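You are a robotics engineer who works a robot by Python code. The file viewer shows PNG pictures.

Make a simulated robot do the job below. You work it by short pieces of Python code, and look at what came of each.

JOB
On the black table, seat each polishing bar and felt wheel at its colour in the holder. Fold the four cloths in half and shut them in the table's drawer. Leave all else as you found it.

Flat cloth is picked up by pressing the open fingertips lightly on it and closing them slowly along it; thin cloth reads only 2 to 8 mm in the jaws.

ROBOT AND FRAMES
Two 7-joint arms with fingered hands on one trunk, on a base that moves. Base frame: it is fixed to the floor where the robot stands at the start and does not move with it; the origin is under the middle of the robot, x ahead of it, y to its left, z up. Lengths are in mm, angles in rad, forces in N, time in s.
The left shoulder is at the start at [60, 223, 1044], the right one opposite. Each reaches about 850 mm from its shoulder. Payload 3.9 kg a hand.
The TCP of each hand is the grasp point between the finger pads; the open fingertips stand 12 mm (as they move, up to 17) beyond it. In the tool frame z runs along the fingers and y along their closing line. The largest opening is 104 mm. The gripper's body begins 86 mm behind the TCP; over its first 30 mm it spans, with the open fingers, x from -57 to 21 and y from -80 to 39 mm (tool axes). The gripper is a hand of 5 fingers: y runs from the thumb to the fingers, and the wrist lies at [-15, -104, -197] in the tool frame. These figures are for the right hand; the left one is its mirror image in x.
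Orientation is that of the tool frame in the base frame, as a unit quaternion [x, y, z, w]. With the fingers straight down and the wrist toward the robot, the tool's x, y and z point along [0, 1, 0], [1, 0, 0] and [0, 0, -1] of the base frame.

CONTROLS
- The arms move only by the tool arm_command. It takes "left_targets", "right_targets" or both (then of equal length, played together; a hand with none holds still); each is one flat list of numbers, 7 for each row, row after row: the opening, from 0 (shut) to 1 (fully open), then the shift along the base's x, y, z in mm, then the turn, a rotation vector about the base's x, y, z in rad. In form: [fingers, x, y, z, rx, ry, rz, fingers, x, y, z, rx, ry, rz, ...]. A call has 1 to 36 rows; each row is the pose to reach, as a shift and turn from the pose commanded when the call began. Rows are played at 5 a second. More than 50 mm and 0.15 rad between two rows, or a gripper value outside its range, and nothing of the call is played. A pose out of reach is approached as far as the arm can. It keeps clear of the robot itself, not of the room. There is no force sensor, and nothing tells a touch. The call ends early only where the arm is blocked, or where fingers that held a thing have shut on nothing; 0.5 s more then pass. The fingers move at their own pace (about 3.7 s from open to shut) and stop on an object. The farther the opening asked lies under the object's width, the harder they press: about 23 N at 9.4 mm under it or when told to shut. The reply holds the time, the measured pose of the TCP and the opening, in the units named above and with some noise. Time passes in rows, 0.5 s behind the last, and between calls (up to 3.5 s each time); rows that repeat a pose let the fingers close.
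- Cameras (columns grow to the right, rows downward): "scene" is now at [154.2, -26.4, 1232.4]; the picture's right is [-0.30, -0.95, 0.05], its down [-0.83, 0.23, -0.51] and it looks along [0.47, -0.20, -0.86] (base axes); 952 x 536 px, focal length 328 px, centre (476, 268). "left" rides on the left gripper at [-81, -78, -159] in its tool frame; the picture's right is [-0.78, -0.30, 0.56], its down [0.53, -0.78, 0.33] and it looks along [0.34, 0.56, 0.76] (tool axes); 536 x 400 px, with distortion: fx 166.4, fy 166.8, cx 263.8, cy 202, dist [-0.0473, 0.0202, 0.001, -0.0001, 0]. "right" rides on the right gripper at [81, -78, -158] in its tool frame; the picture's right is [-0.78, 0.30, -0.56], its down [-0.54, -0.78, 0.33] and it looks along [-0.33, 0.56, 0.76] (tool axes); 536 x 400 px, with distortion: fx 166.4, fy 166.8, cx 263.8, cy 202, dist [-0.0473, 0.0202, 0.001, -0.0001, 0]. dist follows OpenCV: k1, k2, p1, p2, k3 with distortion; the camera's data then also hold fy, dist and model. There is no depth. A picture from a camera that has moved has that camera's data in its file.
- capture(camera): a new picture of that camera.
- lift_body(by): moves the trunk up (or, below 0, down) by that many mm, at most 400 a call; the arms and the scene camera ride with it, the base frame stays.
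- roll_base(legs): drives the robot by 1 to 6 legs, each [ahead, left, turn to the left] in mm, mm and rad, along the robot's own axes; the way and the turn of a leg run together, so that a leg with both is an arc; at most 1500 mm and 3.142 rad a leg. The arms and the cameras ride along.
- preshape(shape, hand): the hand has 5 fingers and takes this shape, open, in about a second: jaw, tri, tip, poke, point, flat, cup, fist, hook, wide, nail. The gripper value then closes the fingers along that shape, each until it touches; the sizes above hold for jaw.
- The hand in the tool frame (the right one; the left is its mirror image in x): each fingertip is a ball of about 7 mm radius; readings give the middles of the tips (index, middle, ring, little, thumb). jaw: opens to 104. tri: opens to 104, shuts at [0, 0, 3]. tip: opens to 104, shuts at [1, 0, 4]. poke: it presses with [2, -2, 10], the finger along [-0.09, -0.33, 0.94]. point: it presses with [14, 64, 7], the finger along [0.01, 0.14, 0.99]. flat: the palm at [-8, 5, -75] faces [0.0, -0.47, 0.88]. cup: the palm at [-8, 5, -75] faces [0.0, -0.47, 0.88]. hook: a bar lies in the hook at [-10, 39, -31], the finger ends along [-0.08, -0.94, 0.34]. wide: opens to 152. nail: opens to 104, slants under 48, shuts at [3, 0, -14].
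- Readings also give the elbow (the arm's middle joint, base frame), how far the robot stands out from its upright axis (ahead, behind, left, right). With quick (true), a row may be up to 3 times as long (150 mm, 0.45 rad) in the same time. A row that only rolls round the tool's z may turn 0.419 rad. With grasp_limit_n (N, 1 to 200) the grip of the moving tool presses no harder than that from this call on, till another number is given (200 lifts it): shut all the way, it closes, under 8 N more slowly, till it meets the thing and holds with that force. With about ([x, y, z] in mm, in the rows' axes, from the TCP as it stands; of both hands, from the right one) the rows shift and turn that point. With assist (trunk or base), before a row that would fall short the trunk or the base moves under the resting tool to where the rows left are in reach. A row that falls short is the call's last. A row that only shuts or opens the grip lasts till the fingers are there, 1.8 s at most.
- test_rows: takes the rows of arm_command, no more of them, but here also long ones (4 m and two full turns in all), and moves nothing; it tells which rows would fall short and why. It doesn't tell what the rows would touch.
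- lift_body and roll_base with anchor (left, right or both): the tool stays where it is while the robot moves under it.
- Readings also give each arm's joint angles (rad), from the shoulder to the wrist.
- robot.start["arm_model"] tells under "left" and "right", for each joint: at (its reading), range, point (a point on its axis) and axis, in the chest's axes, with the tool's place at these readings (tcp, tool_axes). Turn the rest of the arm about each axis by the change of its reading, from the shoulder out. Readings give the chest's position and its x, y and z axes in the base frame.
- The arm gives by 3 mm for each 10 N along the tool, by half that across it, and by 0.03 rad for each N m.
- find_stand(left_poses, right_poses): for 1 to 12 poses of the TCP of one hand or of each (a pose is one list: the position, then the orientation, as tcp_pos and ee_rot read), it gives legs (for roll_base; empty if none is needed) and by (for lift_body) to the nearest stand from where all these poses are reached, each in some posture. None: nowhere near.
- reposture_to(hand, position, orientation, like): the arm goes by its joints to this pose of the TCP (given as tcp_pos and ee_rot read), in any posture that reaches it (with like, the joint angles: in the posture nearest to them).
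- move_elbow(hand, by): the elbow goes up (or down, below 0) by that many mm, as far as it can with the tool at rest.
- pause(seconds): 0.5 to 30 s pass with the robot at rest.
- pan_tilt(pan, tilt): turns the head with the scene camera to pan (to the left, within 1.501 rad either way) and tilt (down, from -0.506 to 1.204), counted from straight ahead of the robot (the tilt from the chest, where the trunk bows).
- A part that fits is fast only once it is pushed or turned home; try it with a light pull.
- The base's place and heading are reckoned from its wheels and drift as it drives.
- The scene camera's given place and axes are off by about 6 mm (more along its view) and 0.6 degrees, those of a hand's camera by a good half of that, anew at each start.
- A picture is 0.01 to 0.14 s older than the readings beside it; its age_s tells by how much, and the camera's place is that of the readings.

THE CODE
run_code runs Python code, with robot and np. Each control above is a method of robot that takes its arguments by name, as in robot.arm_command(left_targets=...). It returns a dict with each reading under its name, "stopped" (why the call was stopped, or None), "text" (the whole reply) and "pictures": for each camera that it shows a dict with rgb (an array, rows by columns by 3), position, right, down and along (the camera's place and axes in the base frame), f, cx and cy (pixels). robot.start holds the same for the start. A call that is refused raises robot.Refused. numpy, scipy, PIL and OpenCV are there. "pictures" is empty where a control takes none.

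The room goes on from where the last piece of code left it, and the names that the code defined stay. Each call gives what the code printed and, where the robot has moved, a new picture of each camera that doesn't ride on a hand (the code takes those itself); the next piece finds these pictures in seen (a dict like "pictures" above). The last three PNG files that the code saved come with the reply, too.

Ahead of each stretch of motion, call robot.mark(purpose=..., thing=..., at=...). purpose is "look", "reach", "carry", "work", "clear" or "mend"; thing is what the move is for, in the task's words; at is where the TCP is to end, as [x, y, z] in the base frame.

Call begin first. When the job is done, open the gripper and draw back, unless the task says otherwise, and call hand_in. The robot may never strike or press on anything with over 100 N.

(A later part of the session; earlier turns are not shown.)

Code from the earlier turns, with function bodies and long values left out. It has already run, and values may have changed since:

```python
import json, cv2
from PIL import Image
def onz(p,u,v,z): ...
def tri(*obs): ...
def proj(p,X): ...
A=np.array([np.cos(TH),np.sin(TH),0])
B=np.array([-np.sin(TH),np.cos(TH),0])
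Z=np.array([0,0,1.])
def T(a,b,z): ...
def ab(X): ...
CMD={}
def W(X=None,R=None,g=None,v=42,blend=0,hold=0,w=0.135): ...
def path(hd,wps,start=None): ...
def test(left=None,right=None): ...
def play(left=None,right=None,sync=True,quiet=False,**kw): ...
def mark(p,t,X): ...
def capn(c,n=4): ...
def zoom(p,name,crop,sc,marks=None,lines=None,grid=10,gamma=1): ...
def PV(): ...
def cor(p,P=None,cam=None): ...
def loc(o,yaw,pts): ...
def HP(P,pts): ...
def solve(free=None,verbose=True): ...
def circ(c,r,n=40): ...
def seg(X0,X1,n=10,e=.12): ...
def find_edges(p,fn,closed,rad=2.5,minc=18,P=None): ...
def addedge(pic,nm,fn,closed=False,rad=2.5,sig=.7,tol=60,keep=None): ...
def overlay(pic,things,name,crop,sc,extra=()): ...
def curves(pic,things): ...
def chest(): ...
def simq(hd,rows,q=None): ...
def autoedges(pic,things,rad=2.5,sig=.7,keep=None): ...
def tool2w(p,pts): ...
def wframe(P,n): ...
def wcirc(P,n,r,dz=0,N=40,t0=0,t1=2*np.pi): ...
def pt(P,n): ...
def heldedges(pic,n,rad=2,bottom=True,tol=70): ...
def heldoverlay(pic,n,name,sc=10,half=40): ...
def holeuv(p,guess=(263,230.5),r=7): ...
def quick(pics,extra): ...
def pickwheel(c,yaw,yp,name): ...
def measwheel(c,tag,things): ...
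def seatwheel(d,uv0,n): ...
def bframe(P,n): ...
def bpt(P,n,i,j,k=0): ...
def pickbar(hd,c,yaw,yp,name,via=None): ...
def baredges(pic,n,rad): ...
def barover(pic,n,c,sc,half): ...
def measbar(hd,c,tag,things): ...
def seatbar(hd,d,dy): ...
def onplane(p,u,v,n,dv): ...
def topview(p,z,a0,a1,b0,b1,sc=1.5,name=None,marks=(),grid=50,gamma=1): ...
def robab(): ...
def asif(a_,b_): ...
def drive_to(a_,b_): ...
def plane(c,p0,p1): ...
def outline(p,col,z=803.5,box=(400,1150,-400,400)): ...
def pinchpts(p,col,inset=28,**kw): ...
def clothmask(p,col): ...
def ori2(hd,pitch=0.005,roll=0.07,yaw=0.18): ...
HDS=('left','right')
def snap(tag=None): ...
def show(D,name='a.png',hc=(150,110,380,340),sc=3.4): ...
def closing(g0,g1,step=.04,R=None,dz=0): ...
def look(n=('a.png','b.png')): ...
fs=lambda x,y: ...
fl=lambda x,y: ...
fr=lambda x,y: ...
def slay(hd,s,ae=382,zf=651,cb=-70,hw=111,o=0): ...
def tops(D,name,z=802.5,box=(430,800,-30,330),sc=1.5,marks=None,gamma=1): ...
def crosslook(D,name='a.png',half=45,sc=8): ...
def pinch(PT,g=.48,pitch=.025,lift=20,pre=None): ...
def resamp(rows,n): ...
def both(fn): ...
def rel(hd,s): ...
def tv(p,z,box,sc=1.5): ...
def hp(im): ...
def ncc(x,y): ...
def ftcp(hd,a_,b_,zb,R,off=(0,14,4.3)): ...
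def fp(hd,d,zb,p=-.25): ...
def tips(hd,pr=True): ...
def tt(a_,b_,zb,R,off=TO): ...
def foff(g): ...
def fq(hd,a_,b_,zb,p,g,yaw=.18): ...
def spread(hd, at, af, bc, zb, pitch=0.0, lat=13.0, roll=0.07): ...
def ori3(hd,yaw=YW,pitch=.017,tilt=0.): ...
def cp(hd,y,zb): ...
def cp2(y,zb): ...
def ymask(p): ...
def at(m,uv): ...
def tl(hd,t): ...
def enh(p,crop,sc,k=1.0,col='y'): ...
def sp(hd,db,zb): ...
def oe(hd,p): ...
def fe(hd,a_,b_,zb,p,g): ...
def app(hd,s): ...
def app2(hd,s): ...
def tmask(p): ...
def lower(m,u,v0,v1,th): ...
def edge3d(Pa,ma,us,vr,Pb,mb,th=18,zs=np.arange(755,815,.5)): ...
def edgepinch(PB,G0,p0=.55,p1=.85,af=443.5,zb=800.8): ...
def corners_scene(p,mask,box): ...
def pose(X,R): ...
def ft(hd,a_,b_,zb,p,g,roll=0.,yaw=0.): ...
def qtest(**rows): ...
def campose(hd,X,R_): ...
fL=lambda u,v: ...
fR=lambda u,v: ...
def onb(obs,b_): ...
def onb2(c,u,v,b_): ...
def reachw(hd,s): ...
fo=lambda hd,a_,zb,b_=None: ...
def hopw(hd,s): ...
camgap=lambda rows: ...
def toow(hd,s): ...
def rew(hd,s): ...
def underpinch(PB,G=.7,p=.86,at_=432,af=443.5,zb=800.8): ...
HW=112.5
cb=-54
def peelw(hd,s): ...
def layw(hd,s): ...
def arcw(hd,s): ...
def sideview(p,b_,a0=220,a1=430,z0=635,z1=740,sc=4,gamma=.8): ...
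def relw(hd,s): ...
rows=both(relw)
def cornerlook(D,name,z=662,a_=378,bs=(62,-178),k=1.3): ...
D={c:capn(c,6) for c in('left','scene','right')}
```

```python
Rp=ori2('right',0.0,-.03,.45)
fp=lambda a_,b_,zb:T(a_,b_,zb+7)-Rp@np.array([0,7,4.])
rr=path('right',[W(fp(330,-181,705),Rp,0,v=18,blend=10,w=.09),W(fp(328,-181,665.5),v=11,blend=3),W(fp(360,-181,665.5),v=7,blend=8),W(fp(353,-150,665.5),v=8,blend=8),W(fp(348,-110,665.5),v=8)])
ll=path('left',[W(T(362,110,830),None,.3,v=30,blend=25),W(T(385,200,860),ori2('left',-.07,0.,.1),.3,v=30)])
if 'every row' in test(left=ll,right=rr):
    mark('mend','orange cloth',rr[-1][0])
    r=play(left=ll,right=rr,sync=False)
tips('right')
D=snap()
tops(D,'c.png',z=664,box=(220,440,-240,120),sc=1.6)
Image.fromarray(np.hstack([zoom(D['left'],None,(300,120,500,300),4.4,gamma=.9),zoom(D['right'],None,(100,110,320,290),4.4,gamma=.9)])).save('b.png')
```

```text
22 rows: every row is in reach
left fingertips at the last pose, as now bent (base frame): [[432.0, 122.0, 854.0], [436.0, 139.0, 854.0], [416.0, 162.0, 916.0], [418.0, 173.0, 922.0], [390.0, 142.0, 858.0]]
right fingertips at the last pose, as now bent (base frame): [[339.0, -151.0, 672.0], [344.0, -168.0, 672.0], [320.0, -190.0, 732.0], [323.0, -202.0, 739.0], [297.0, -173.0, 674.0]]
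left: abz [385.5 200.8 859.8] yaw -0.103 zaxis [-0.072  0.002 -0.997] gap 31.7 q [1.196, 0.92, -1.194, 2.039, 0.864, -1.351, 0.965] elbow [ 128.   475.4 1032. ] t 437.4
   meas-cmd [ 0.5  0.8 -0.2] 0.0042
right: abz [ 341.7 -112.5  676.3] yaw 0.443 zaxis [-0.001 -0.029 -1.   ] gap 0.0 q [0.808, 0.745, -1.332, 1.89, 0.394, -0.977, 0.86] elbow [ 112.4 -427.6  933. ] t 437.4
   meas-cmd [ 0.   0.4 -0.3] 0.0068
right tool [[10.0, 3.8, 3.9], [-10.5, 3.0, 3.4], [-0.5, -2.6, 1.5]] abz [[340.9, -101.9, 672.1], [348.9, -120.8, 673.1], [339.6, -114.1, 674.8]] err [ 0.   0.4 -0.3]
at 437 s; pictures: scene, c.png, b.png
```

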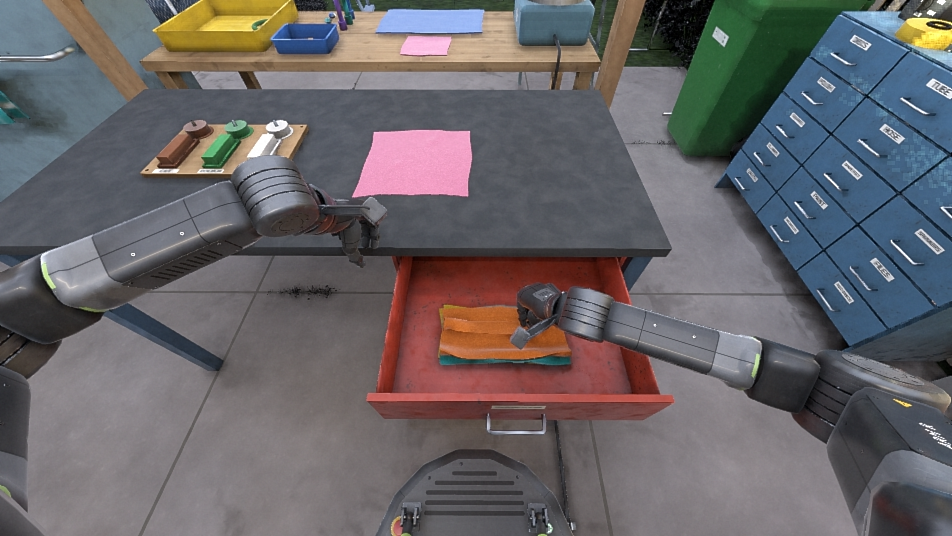

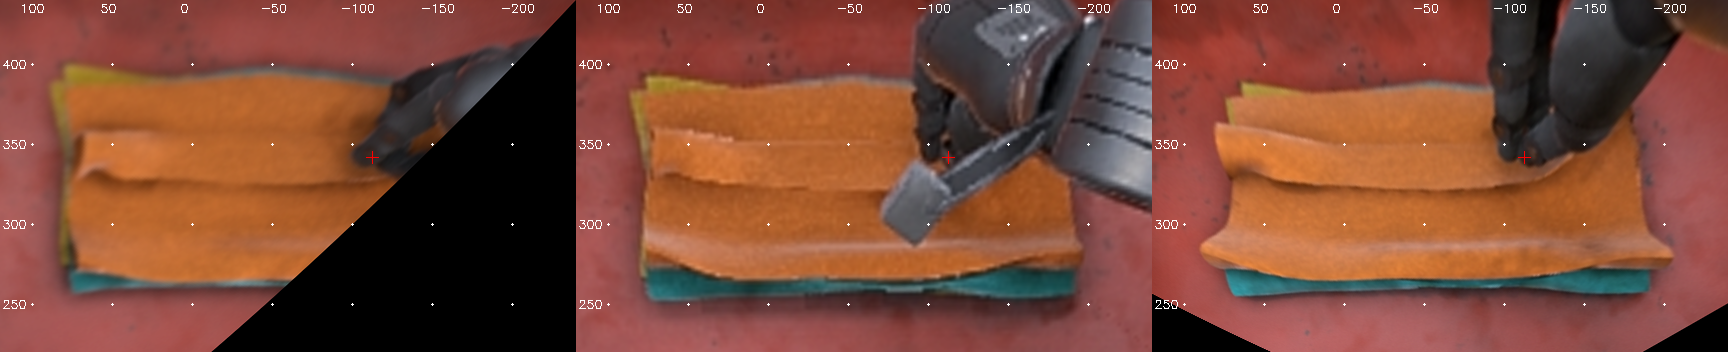

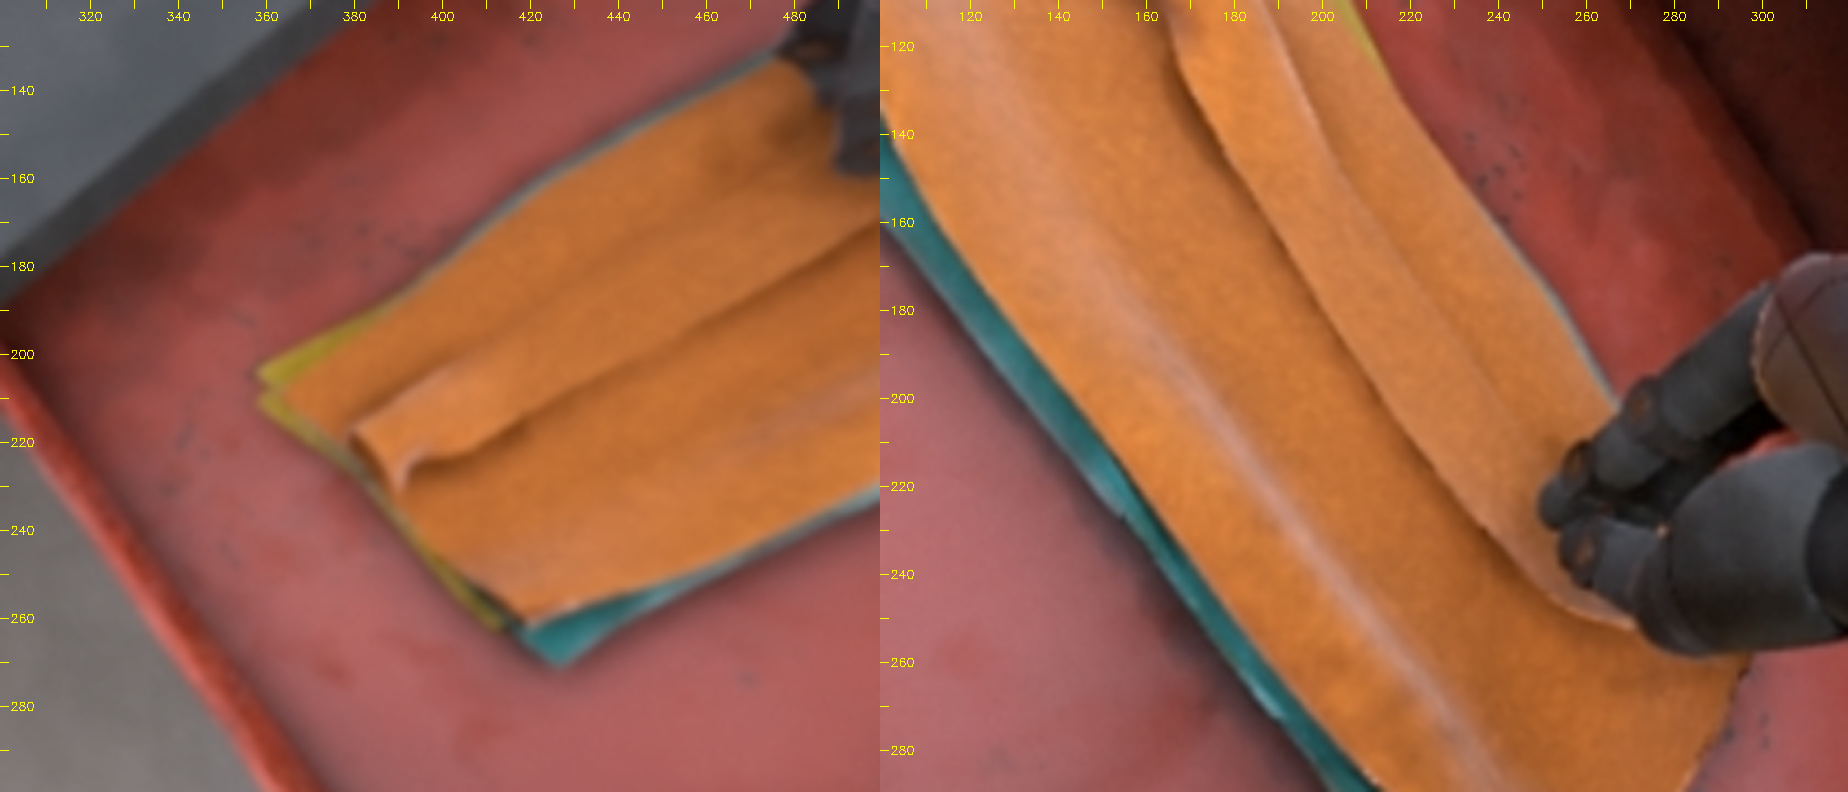

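```python
PB={'left':52,'right':-166}
rr=path('right',[W(CMD['right'][0]+Z*26,None,.36,v=14,blend=12),W(T(284,PB['right'],722),oe('right',-.22),.36,v=24)])
ll=path('left',[W(T(320,90,815),oe('left',-.15),.36,v=38,blend=30),W(T(284,PB['left'],722),oe('left',-.22),.36,v=26)])
n=max(len(rr),len(ll));rr=rr+[rr[-1]]*(n-len(rr))
print(camgap({'left':ll,'right':rr}))
if 'every row' in test(left=ll,right=rr):
    mark('mend','orange cloth',rr[-1][0])
    r=play(left=ll,right=rr,sync=False)
D={c:capn(c,4) for c in('left','scene','right')}
for c in D:D[c]['cam']=c
tops(D,'c.png',z=660,box=(220,440,-240,120),sc=1.6)
Image.fromarray(np.hstack([sideview(D['right'],77,240,410,635,715,5),sideview(D['left'],-192,240,410,635,715,5)])).save('a.png')
Image.fromarray(np.hstack([cv2.resize(D[c]['rgb'],None,fx=1.7,fy=1.7,interpolation=cv2.INTER_CUBIC) for c in('left','right')])).save('b.png')
```

```text
114.68222336321868
8 rows: every row is in reach
left fingertips at the last pose, as now bent (base frame): [[308.0, -8.0, 715.0], [312.0, 9.0, 712.0], [301.0, 38.0, 774.0], [303.0, 50.0, 778.0], [266.0, 11.0, 724.0]]
right fingertips at the last pose, as now bent (base frame): [[259.0, -199.0, 719.0], [255.0, -218.0, 716.0], [258.0, -244.0, 779.0], [257.0, -256.0, 783.0], [251.0, -208.0, 721.0]]
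left: abz [283.5  51.6 722.2] yaw -0.083 zaxis [-0.216 -0.141 -0.966] gap 36.4 q [0.92, 0.6, -1.389, 2.035, 0.534, -1.356, 1.381] elbow [145.  395.1 934. ] t 440.1
   meas-cmd [-0.5 -0.4  0.2] 0.002
right: abz [ 284.3 -166.1  721.4] yaw 0.079 zaxis [-0.219  0.139 -0.966] gap 38.2 q [0.749, 0.953, -1.18, 2.122, 0.628, -1.173, 1.159] elbow [  73.7 -476.3  964. ] t 440.1
   meas-cmd [ 0.3 -0.1 -0.6] 0.0034
at 440 s; pictures: scene, c.png, a.png, b.png
```

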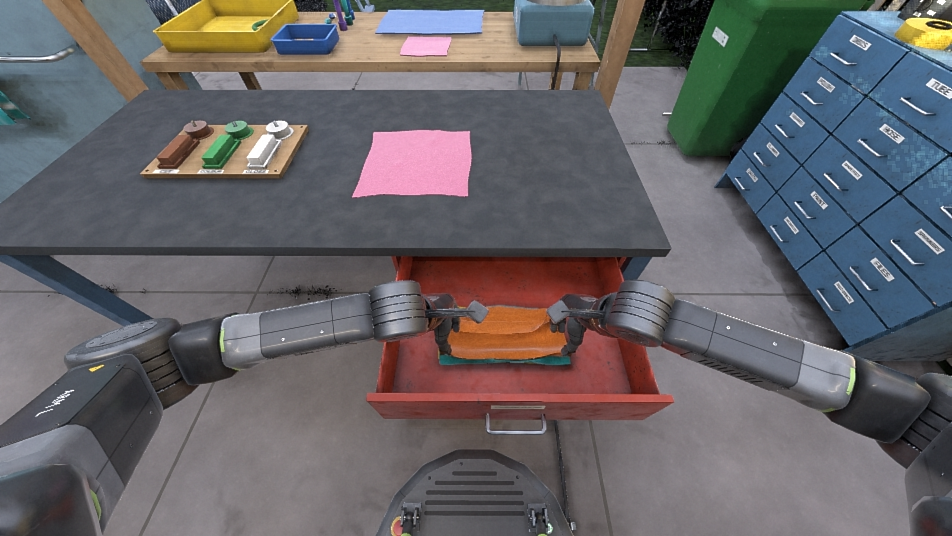

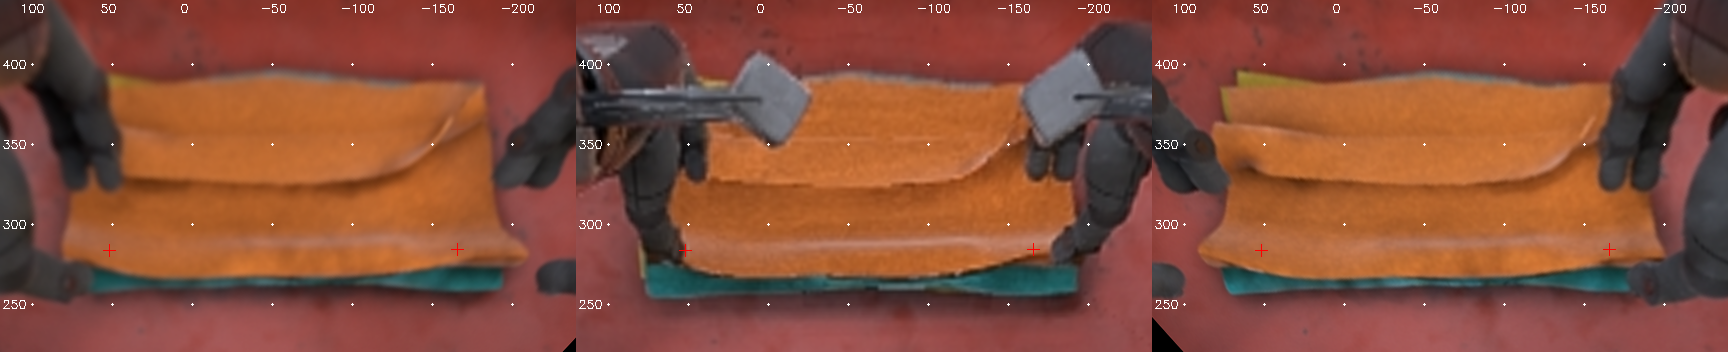

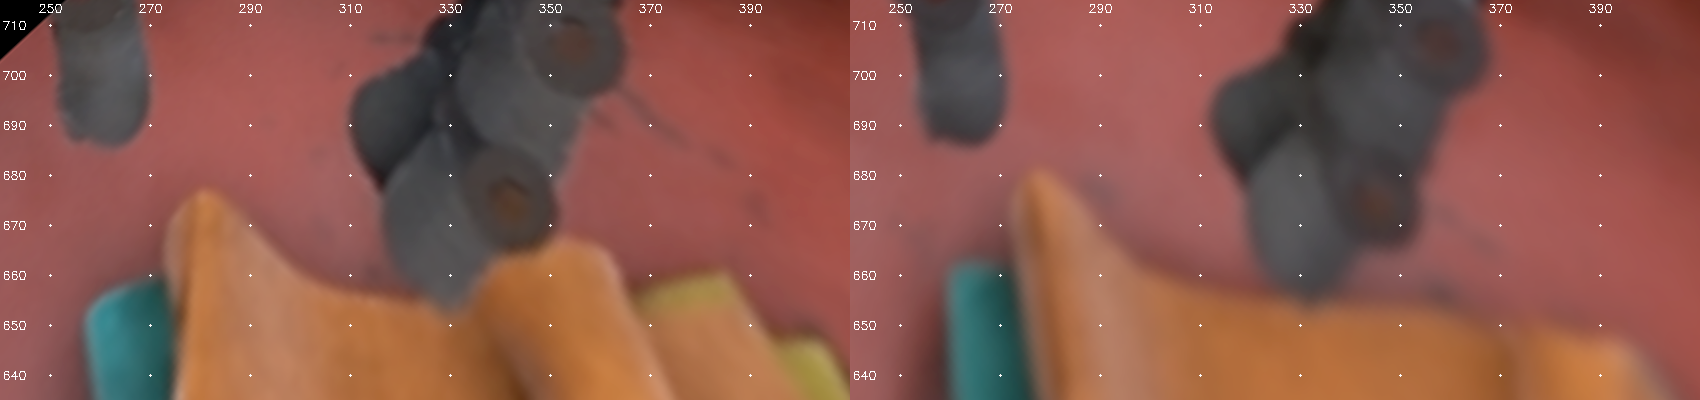

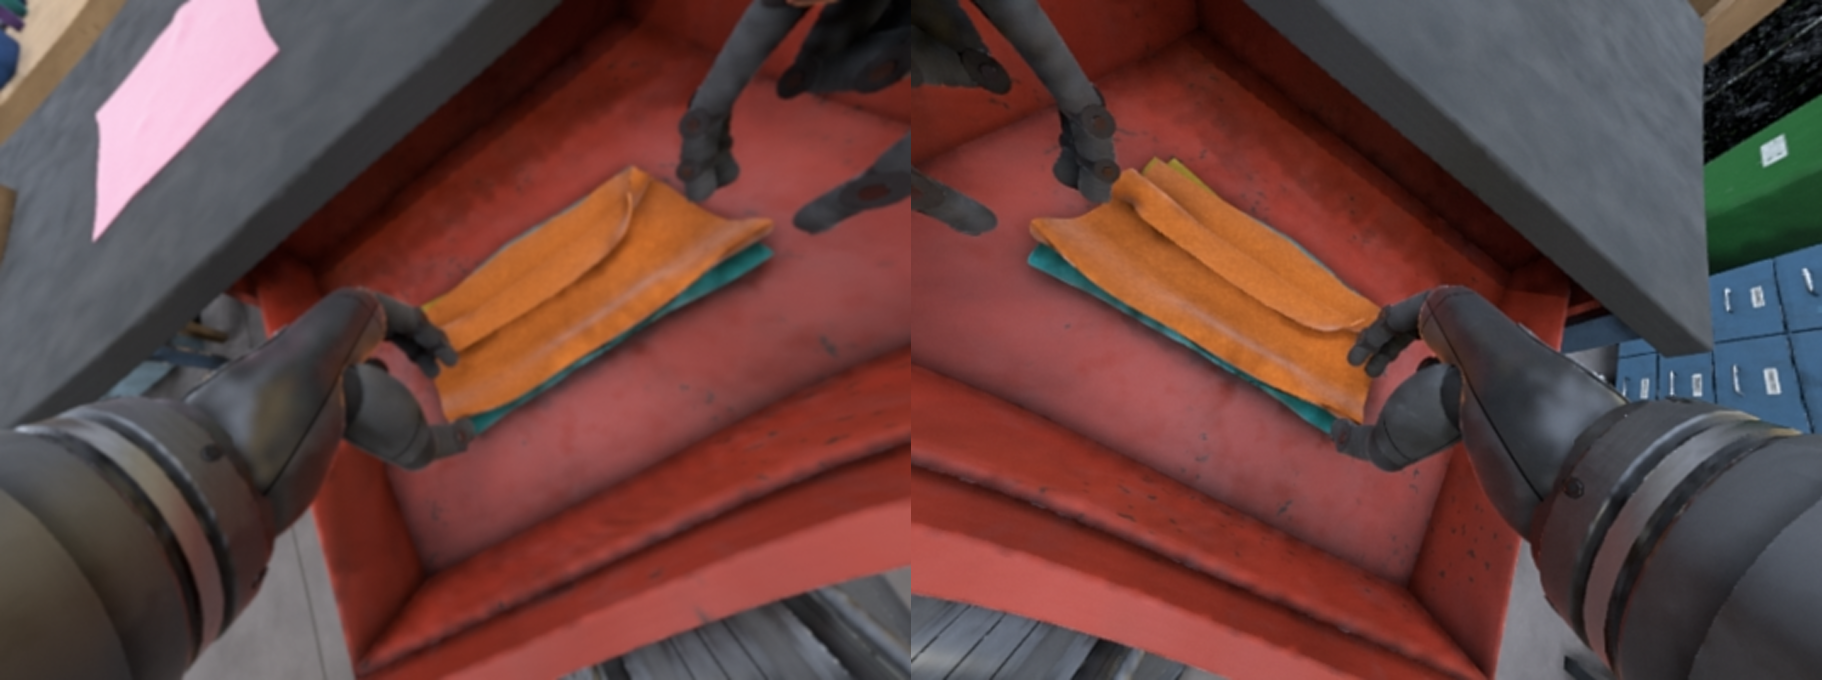

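```python
Image.fromarray(np.vstack([np.hstack([zoom(D['right'],None,(55,85,175,185),7,gamma=.9),zoom(D['left'],None,(345,85,465,185),7,gamma=.9)]),np.hstack([zoom(D['left'],None,(235,190,355,270),7,gamma=.9),zoom(D['right'],None,(175,190,295,270),7,gamma=.9)])])).save('a.png')
```

```text
at 440 s; pictures: a.png
```

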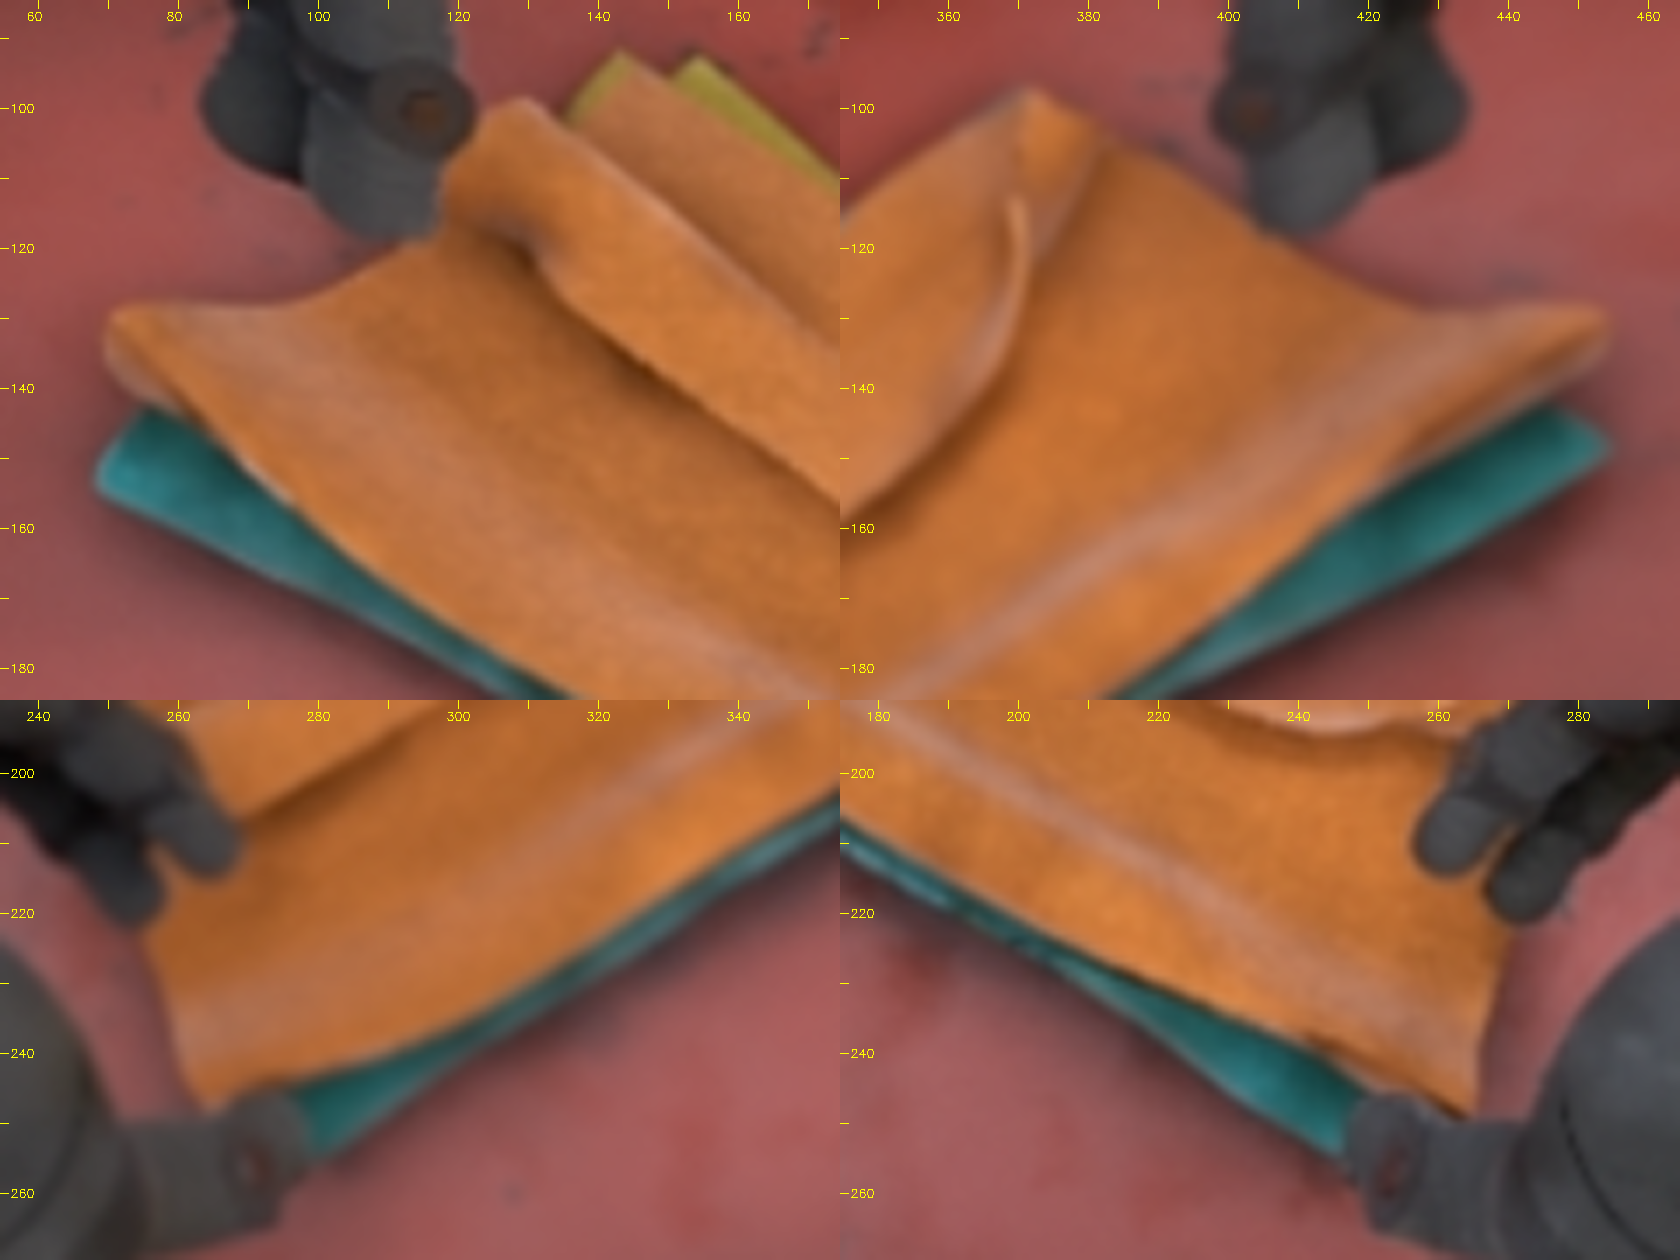

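```python
cl,cr,cs_=cor(D['left']),cor(D['right']),cor(D['scene'])
for nm,obs in(('L apex',((cl,261.5,245),(cr,72.5,129))),('R apex',((cl,452.5,129),(cr,265,246.5))),('L side',((cl,255,224),(cr,104,125))),('R side',((cl,415,123.5),(cr,270,225)))):
    X,e=tri(*obs);print(nm,ab(X),e)
# ridge line (dark crest) of the cross camera against the own camera's crest line
def crest(ca,pa,cb_,pb):
    pb=np.array(pb,float)
    for uv in pa:
        zs=np.arange(650,700,.5);Xs=np.array([onz(ca,*uv,z) for z in zs]);q=proj(cb_,Xs)
        d=q[:,1]-np.interp(q[:,0],*pb[np.argsort(pb[:,0])].T);k=np.argmin(abs(d));print(uv,ab(Xs[k]))
crest(cr,[(76,136),(82,143),(90,151.5),(100,160.5)],cl,[(263,248),(272,245.5),(280,243.5),(290,240.5),(305,233),(320,224)])
crest(cl,[(448,134),(438,140),(428,147),(418,154)],cr,[(265,248),(255,243.5),(245,239),(235,234.5),(220,229)])
```

```text
L apex [281.2  76.1 677. ] [0.3, 0.3]
R apex [ 278.5 -192.2  680.3] [0.5, 0.5]
L side [314.3  75.3 659.3] [3.8, 3.8]
R side [ 316.  -192.2  656.4] [0.7, 0.7]
(76, 136) [279.6  82.6 659.5]
(82, 143) [275.1  68.3 665. ]
(90, 151.5) [270.8  53.8 667.5]
(100, 160.5) [267.9  41.1 664.5]
(448, 134) [ 273.4 -174.3  693.5]
(438, 140) [ 278.  -184.   667.5]
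(428, 147) [ 278.7 -178.   657.5]
(418, 154) [ 279.  -168.9  650. ]
at 440 s; pictures: none, as the robot has not moved
```

```python
PB={'left':65,'right':-180}
of=lambda hd,p:ori2(hd,p,.05,.08)
def pw(hd,s):
    z_=671 if s>0 else 672.5
    return [W(T(278,PB[hd],690),of(hd,-.1),.3,v=14,blend=4),W(T(277,PB[hd],z_),v=9),W(T(277,PB[hd],z_),None,0.0,hold=7)]
rows=both(pw);print(camgap(rows))
if 'every row' in test(**rows):
    mark('mend','orange cloth',rows['left'][-1][0])
    r=play(**rows,sync=False)
    for hd in HDS:tips(hd)
    if not r['stopped']:
        rows=both(lambda hd,s:[W(T(292,PB[hd],700),v=10)])
        r=play(**rows,sync=False)
D=snap()
crosslook(D,'a.png',sc=7)
tops(D,'c.png',z=660,box=(220,440,-240,120),sc=1.6)
```

```text
111.79179033714823
13 rows: every row is in reach
left fingertips at the last pose, as now bent (base frame): [[307.0, 5.0, 665.0], [311.0, 23.0, 664.0], [289.0, 48.0, 726.0], [292.0, 60.0, 731.0], [259.0, 26.0, 670.0]]
right fingertips at the last pose, as now bent (base frame): [[271.0, -215.0, 666.0], [270.0, -232.0, 665.0], [241.0, -250.0, 727.0], [240.0, -262.0, 733.0], [218.0, -219.0, 672.0]]
left: abz [276.6  64.5 671.5] yaw -0.079 zaxis [-0.1   -0.049 -0.994] gap 0.0 q [0.822, 0.588, -1.485, 1.993, 0.251, -1.333, 1.421] elbow [126.3 392.1 912. ] t 445.0
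   meas-cmd [-0.4 -0.5  0.5] 0.0016
right: abz [ 277.4 -179.5  672.1] yaw 0.079 zaxis [-0.095  0.05  -0.994] gap 0.0 q [0.616, 0.934, -1.236, 2.089, 0.297, -1.114, 1.229] elbow [  52.8 -472.6  943. ] t 445.0
   meas-cmd [ 0.4  0.5 -0.4] 0.0044
left tool [[-10.9, 2.6, 3.9], [9.6, 2.5, 5.4], [-0.3, -10.0, 4.7]] abz [[278.0, 53.3, 668.0], [279.2, 73.6, 665.3], [266.1, 64.8, 667.8]] err [-0.4 -0.5  0.5]
right tool [[8.9, 1.0, 4.1], [-8.6, 1.3, 5.0], [-0.8, -9.5, 2.7]] abz [[277.3, -170.3, 668.4], [278.8, -187.7, 666.5], [267.7, -180.9, 670.2]] err [ 0.4  0.5 -0.4]
left: abz [292.3  64.5 700.1] yaw -0.079 zaxis [-0.1   -0.052 -0.994] gap 0.0 q [0.888, 0.59, -1.459, 2.018, 0.335, -1.37, 1.396] elbow [140.4 392.3 926. ] t 446.2
   meas-cmd [ 0.3 -0.5  0.1] 0.0026
right: abz [ 292.8 -179.8  699.4] yaw 0.079 zaxis [-0.097  0.048 -0.994] gap 0.0 q [0.698, 0.946, -1.232, 2.114, 0.386, -1.154, 1.203] elbow [  65.3 -474.7  956. ] t 446.2
   meas-cmd [ 0.8  0.2 -0.6] 0.0037
at 446 s; pictures: scene, a.png, c.png
```

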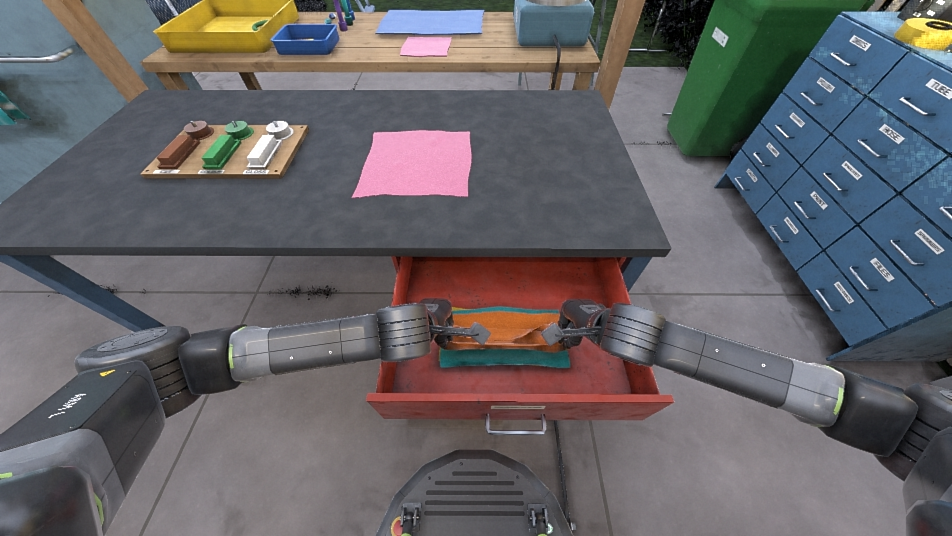

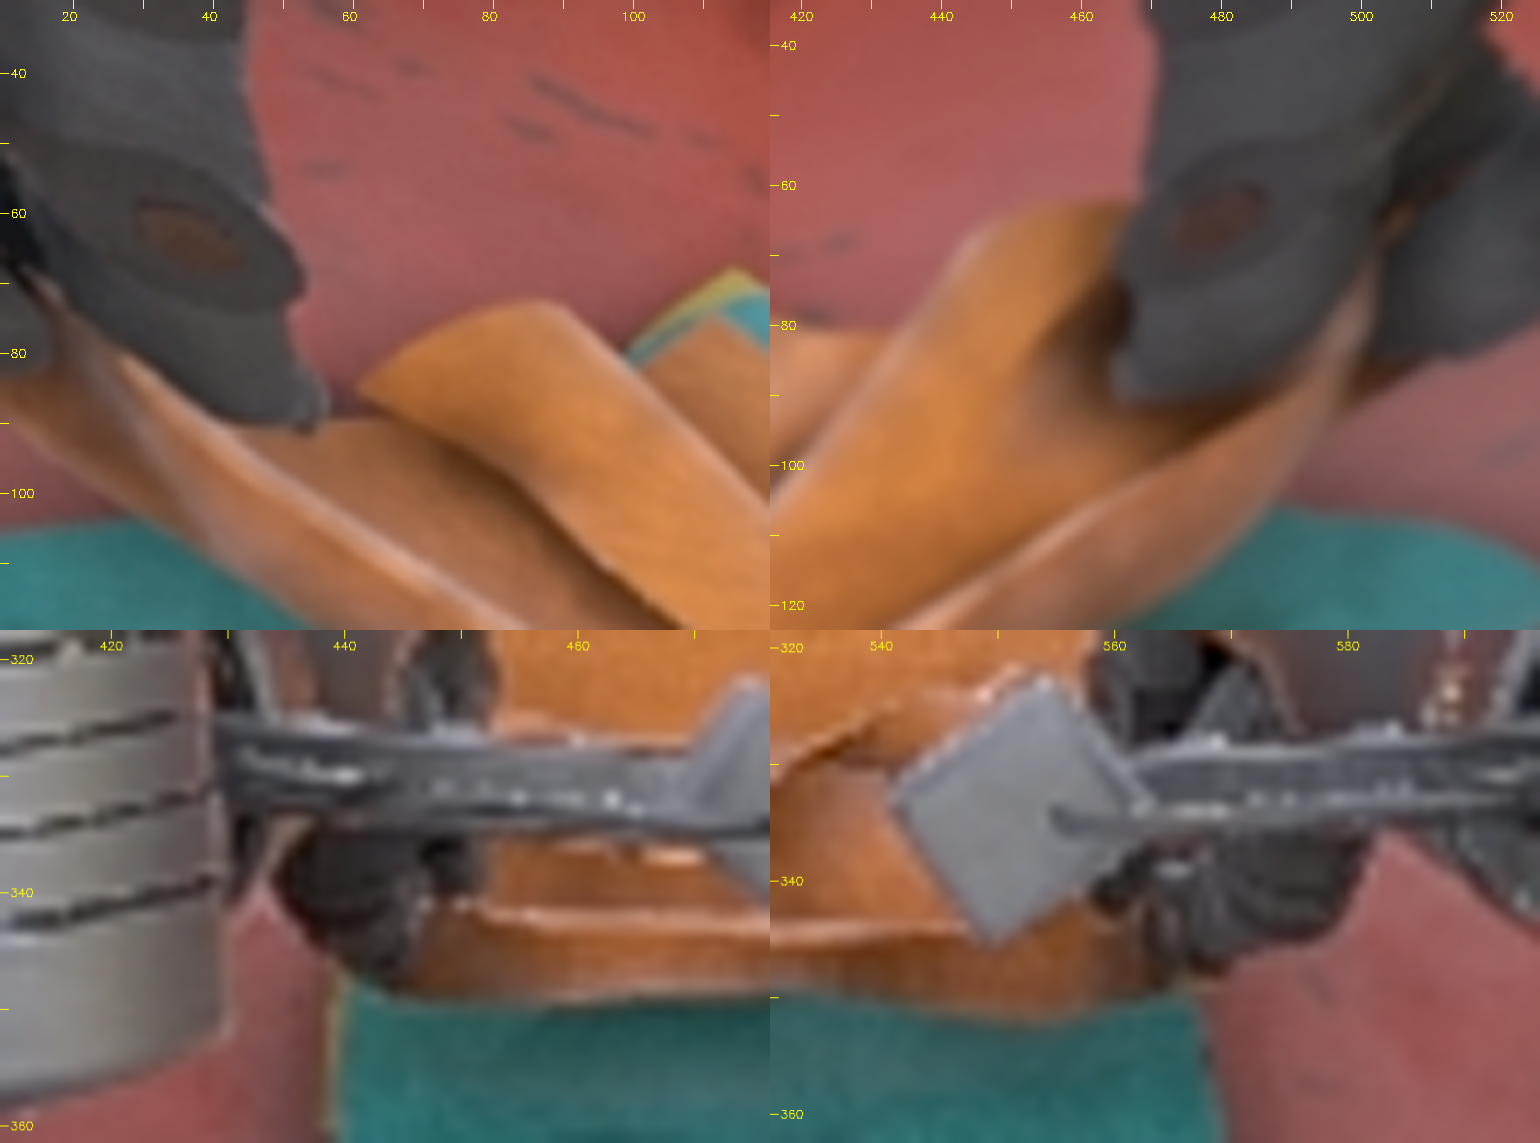

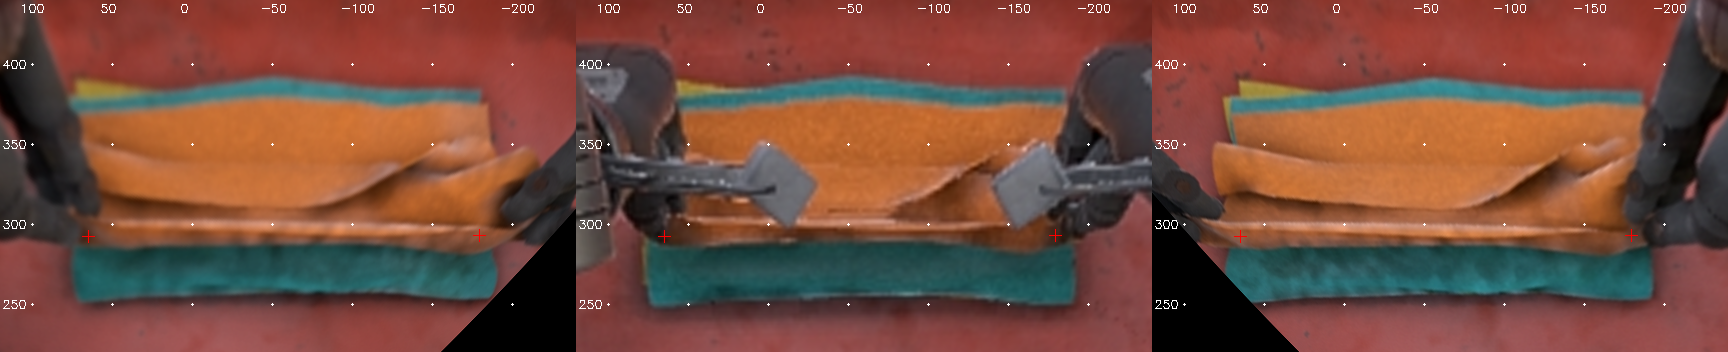

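```python
rows=both(lambda hd,s:[W(T(330,PB[hd],748),of(hd,-.06),v=16,blend=15),W(T(378,PB[hd],800),of(hd,0),v=18,blend=12),W(T(390,PB[hd],826),of(hd,0),v=14)])
if 'every row' in test(**rows):
    mark('mend','orange cloth',rows['left'][-1][0])
    r=play(**rows,sync=False)
D=snap()
Image.fromarray(np.hstack([sideview(D['right'],77,320,460,640,850,4),sideview(D['left'],-192,320,460,640,850,4)])).save('a.png')
Image.fromarray(np.hstack([cv2.resize(D[c]['rgb'],None,fx=1.7,fy=1.7,interpolation=cv2.INTER_CUBIC) for c in('left','right')])).save('b.png')
zoom(D['scene'],'c.png',(410,220,610,380),6)
```

```text
10 rows: every row is in reach
left fingertips at the last pose, as now bent (base frame): [[396.0, -8.0, 822.0], [401.0, 10.0, 820.0], [398.0, 31.0, 891.0], [399.0, 43.0, 895.0], [386.0, 4.0, 822.0]]
right fingertips at the last pose, as now bent (base frame): [[359.0, -231.0, 822.0], [357.0, -248.0, 820.0], [349.0, -267.0, 889.0], [347.0, -279.0, 894.0], [347.0, -240.0, 823.0]]
left: abz [390.5  64.3 826. ] yaw -0.081 zaxis [-0.005 -0.05  -0.999] gap 0.0 q [1.145, 0.552, -1.285, 1.955, 0.581, -1.452, 1.225] elbow [189.7 382.  984. ] t 448.8
   meas-cmd [ 0.5 -0.7  0. ] 0.0053
right: abz [ 390.8 -179.4  825.4] yaw 0.082 zaxis [-0.005  0.052 -0.999] gap 0.0 q [1.0, 0.894, -1.098, 2.051, 0.677, -1.288, 1.025] elbow [ 120.3 -463.8  994. ] t 448.8
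   meas-cmd [ 0.8  0.6 -0.6] 0.0056
at 450 s; pictures: scene, a.png, b.png, c.png
```

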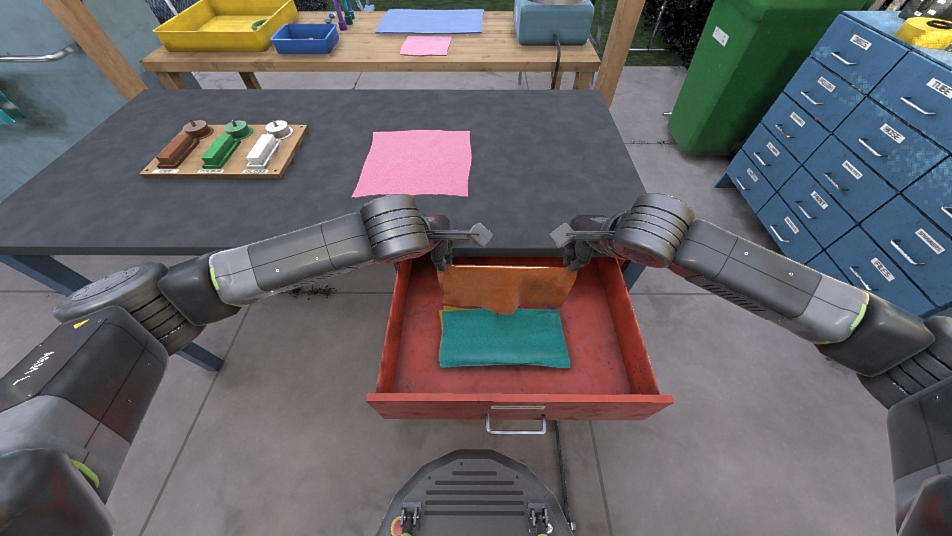

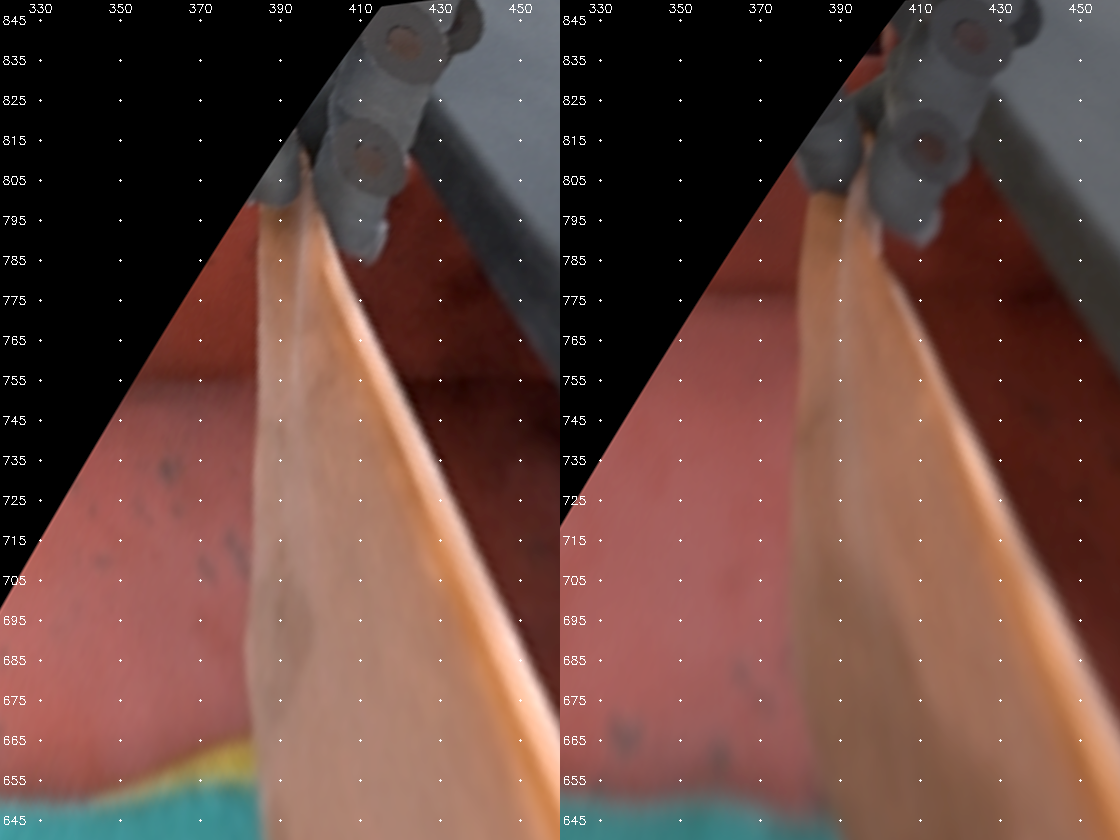

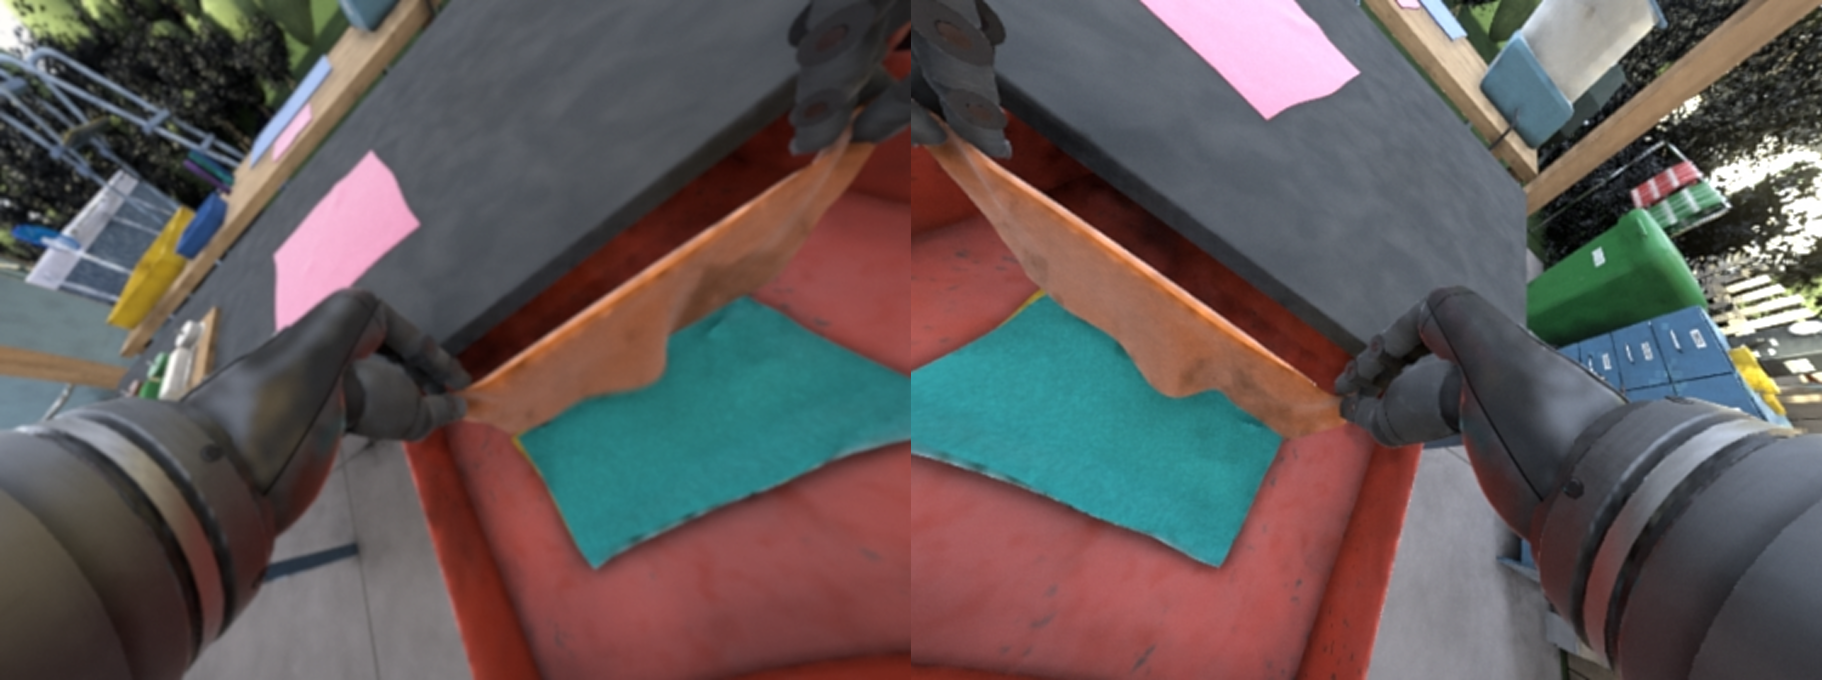

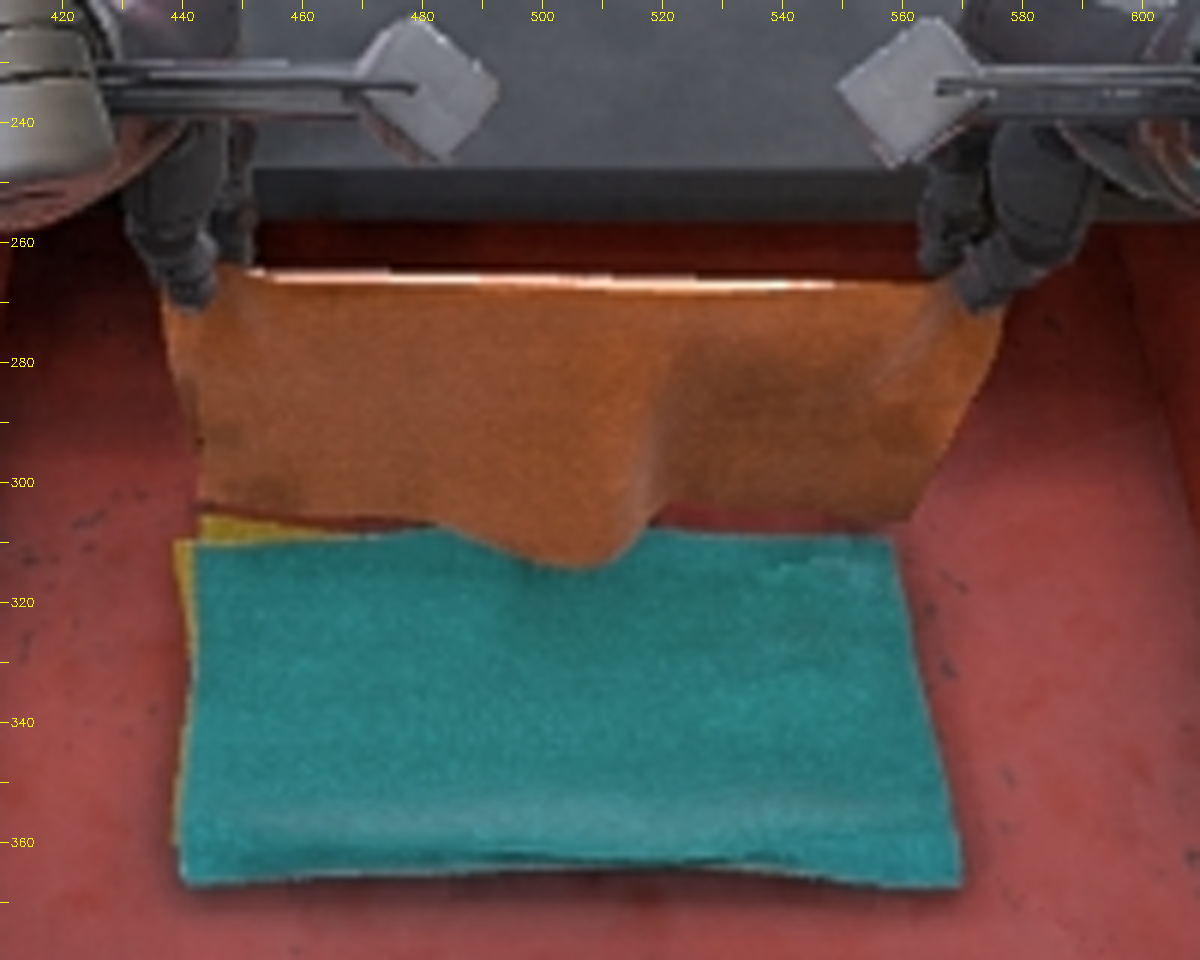

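```python
D={c:capn(c,4) for c in('left','scene','right')}
for c in D:D[c]['cam']=c
cl,cr,cs_=cor(D['left']),cor(D['right']),cor(D['scene'])
Image.fromarray(np.vstack([np.hstack([enh(D['left'],(270,190,400,280),6.5),enh(D['left'],(380,120,510,210),6.5)]),np.hstack([enh(D['right'],(30,120,160,210),6.5),enh(D['right'],(130,190,260,280),6.5)])])).save('a.png')
Image.fromarray(enh(D['scene'],(430,280,580,330),11)).save('b.png')
```

```text
at 450 s; pictures: a.png, b.png
```

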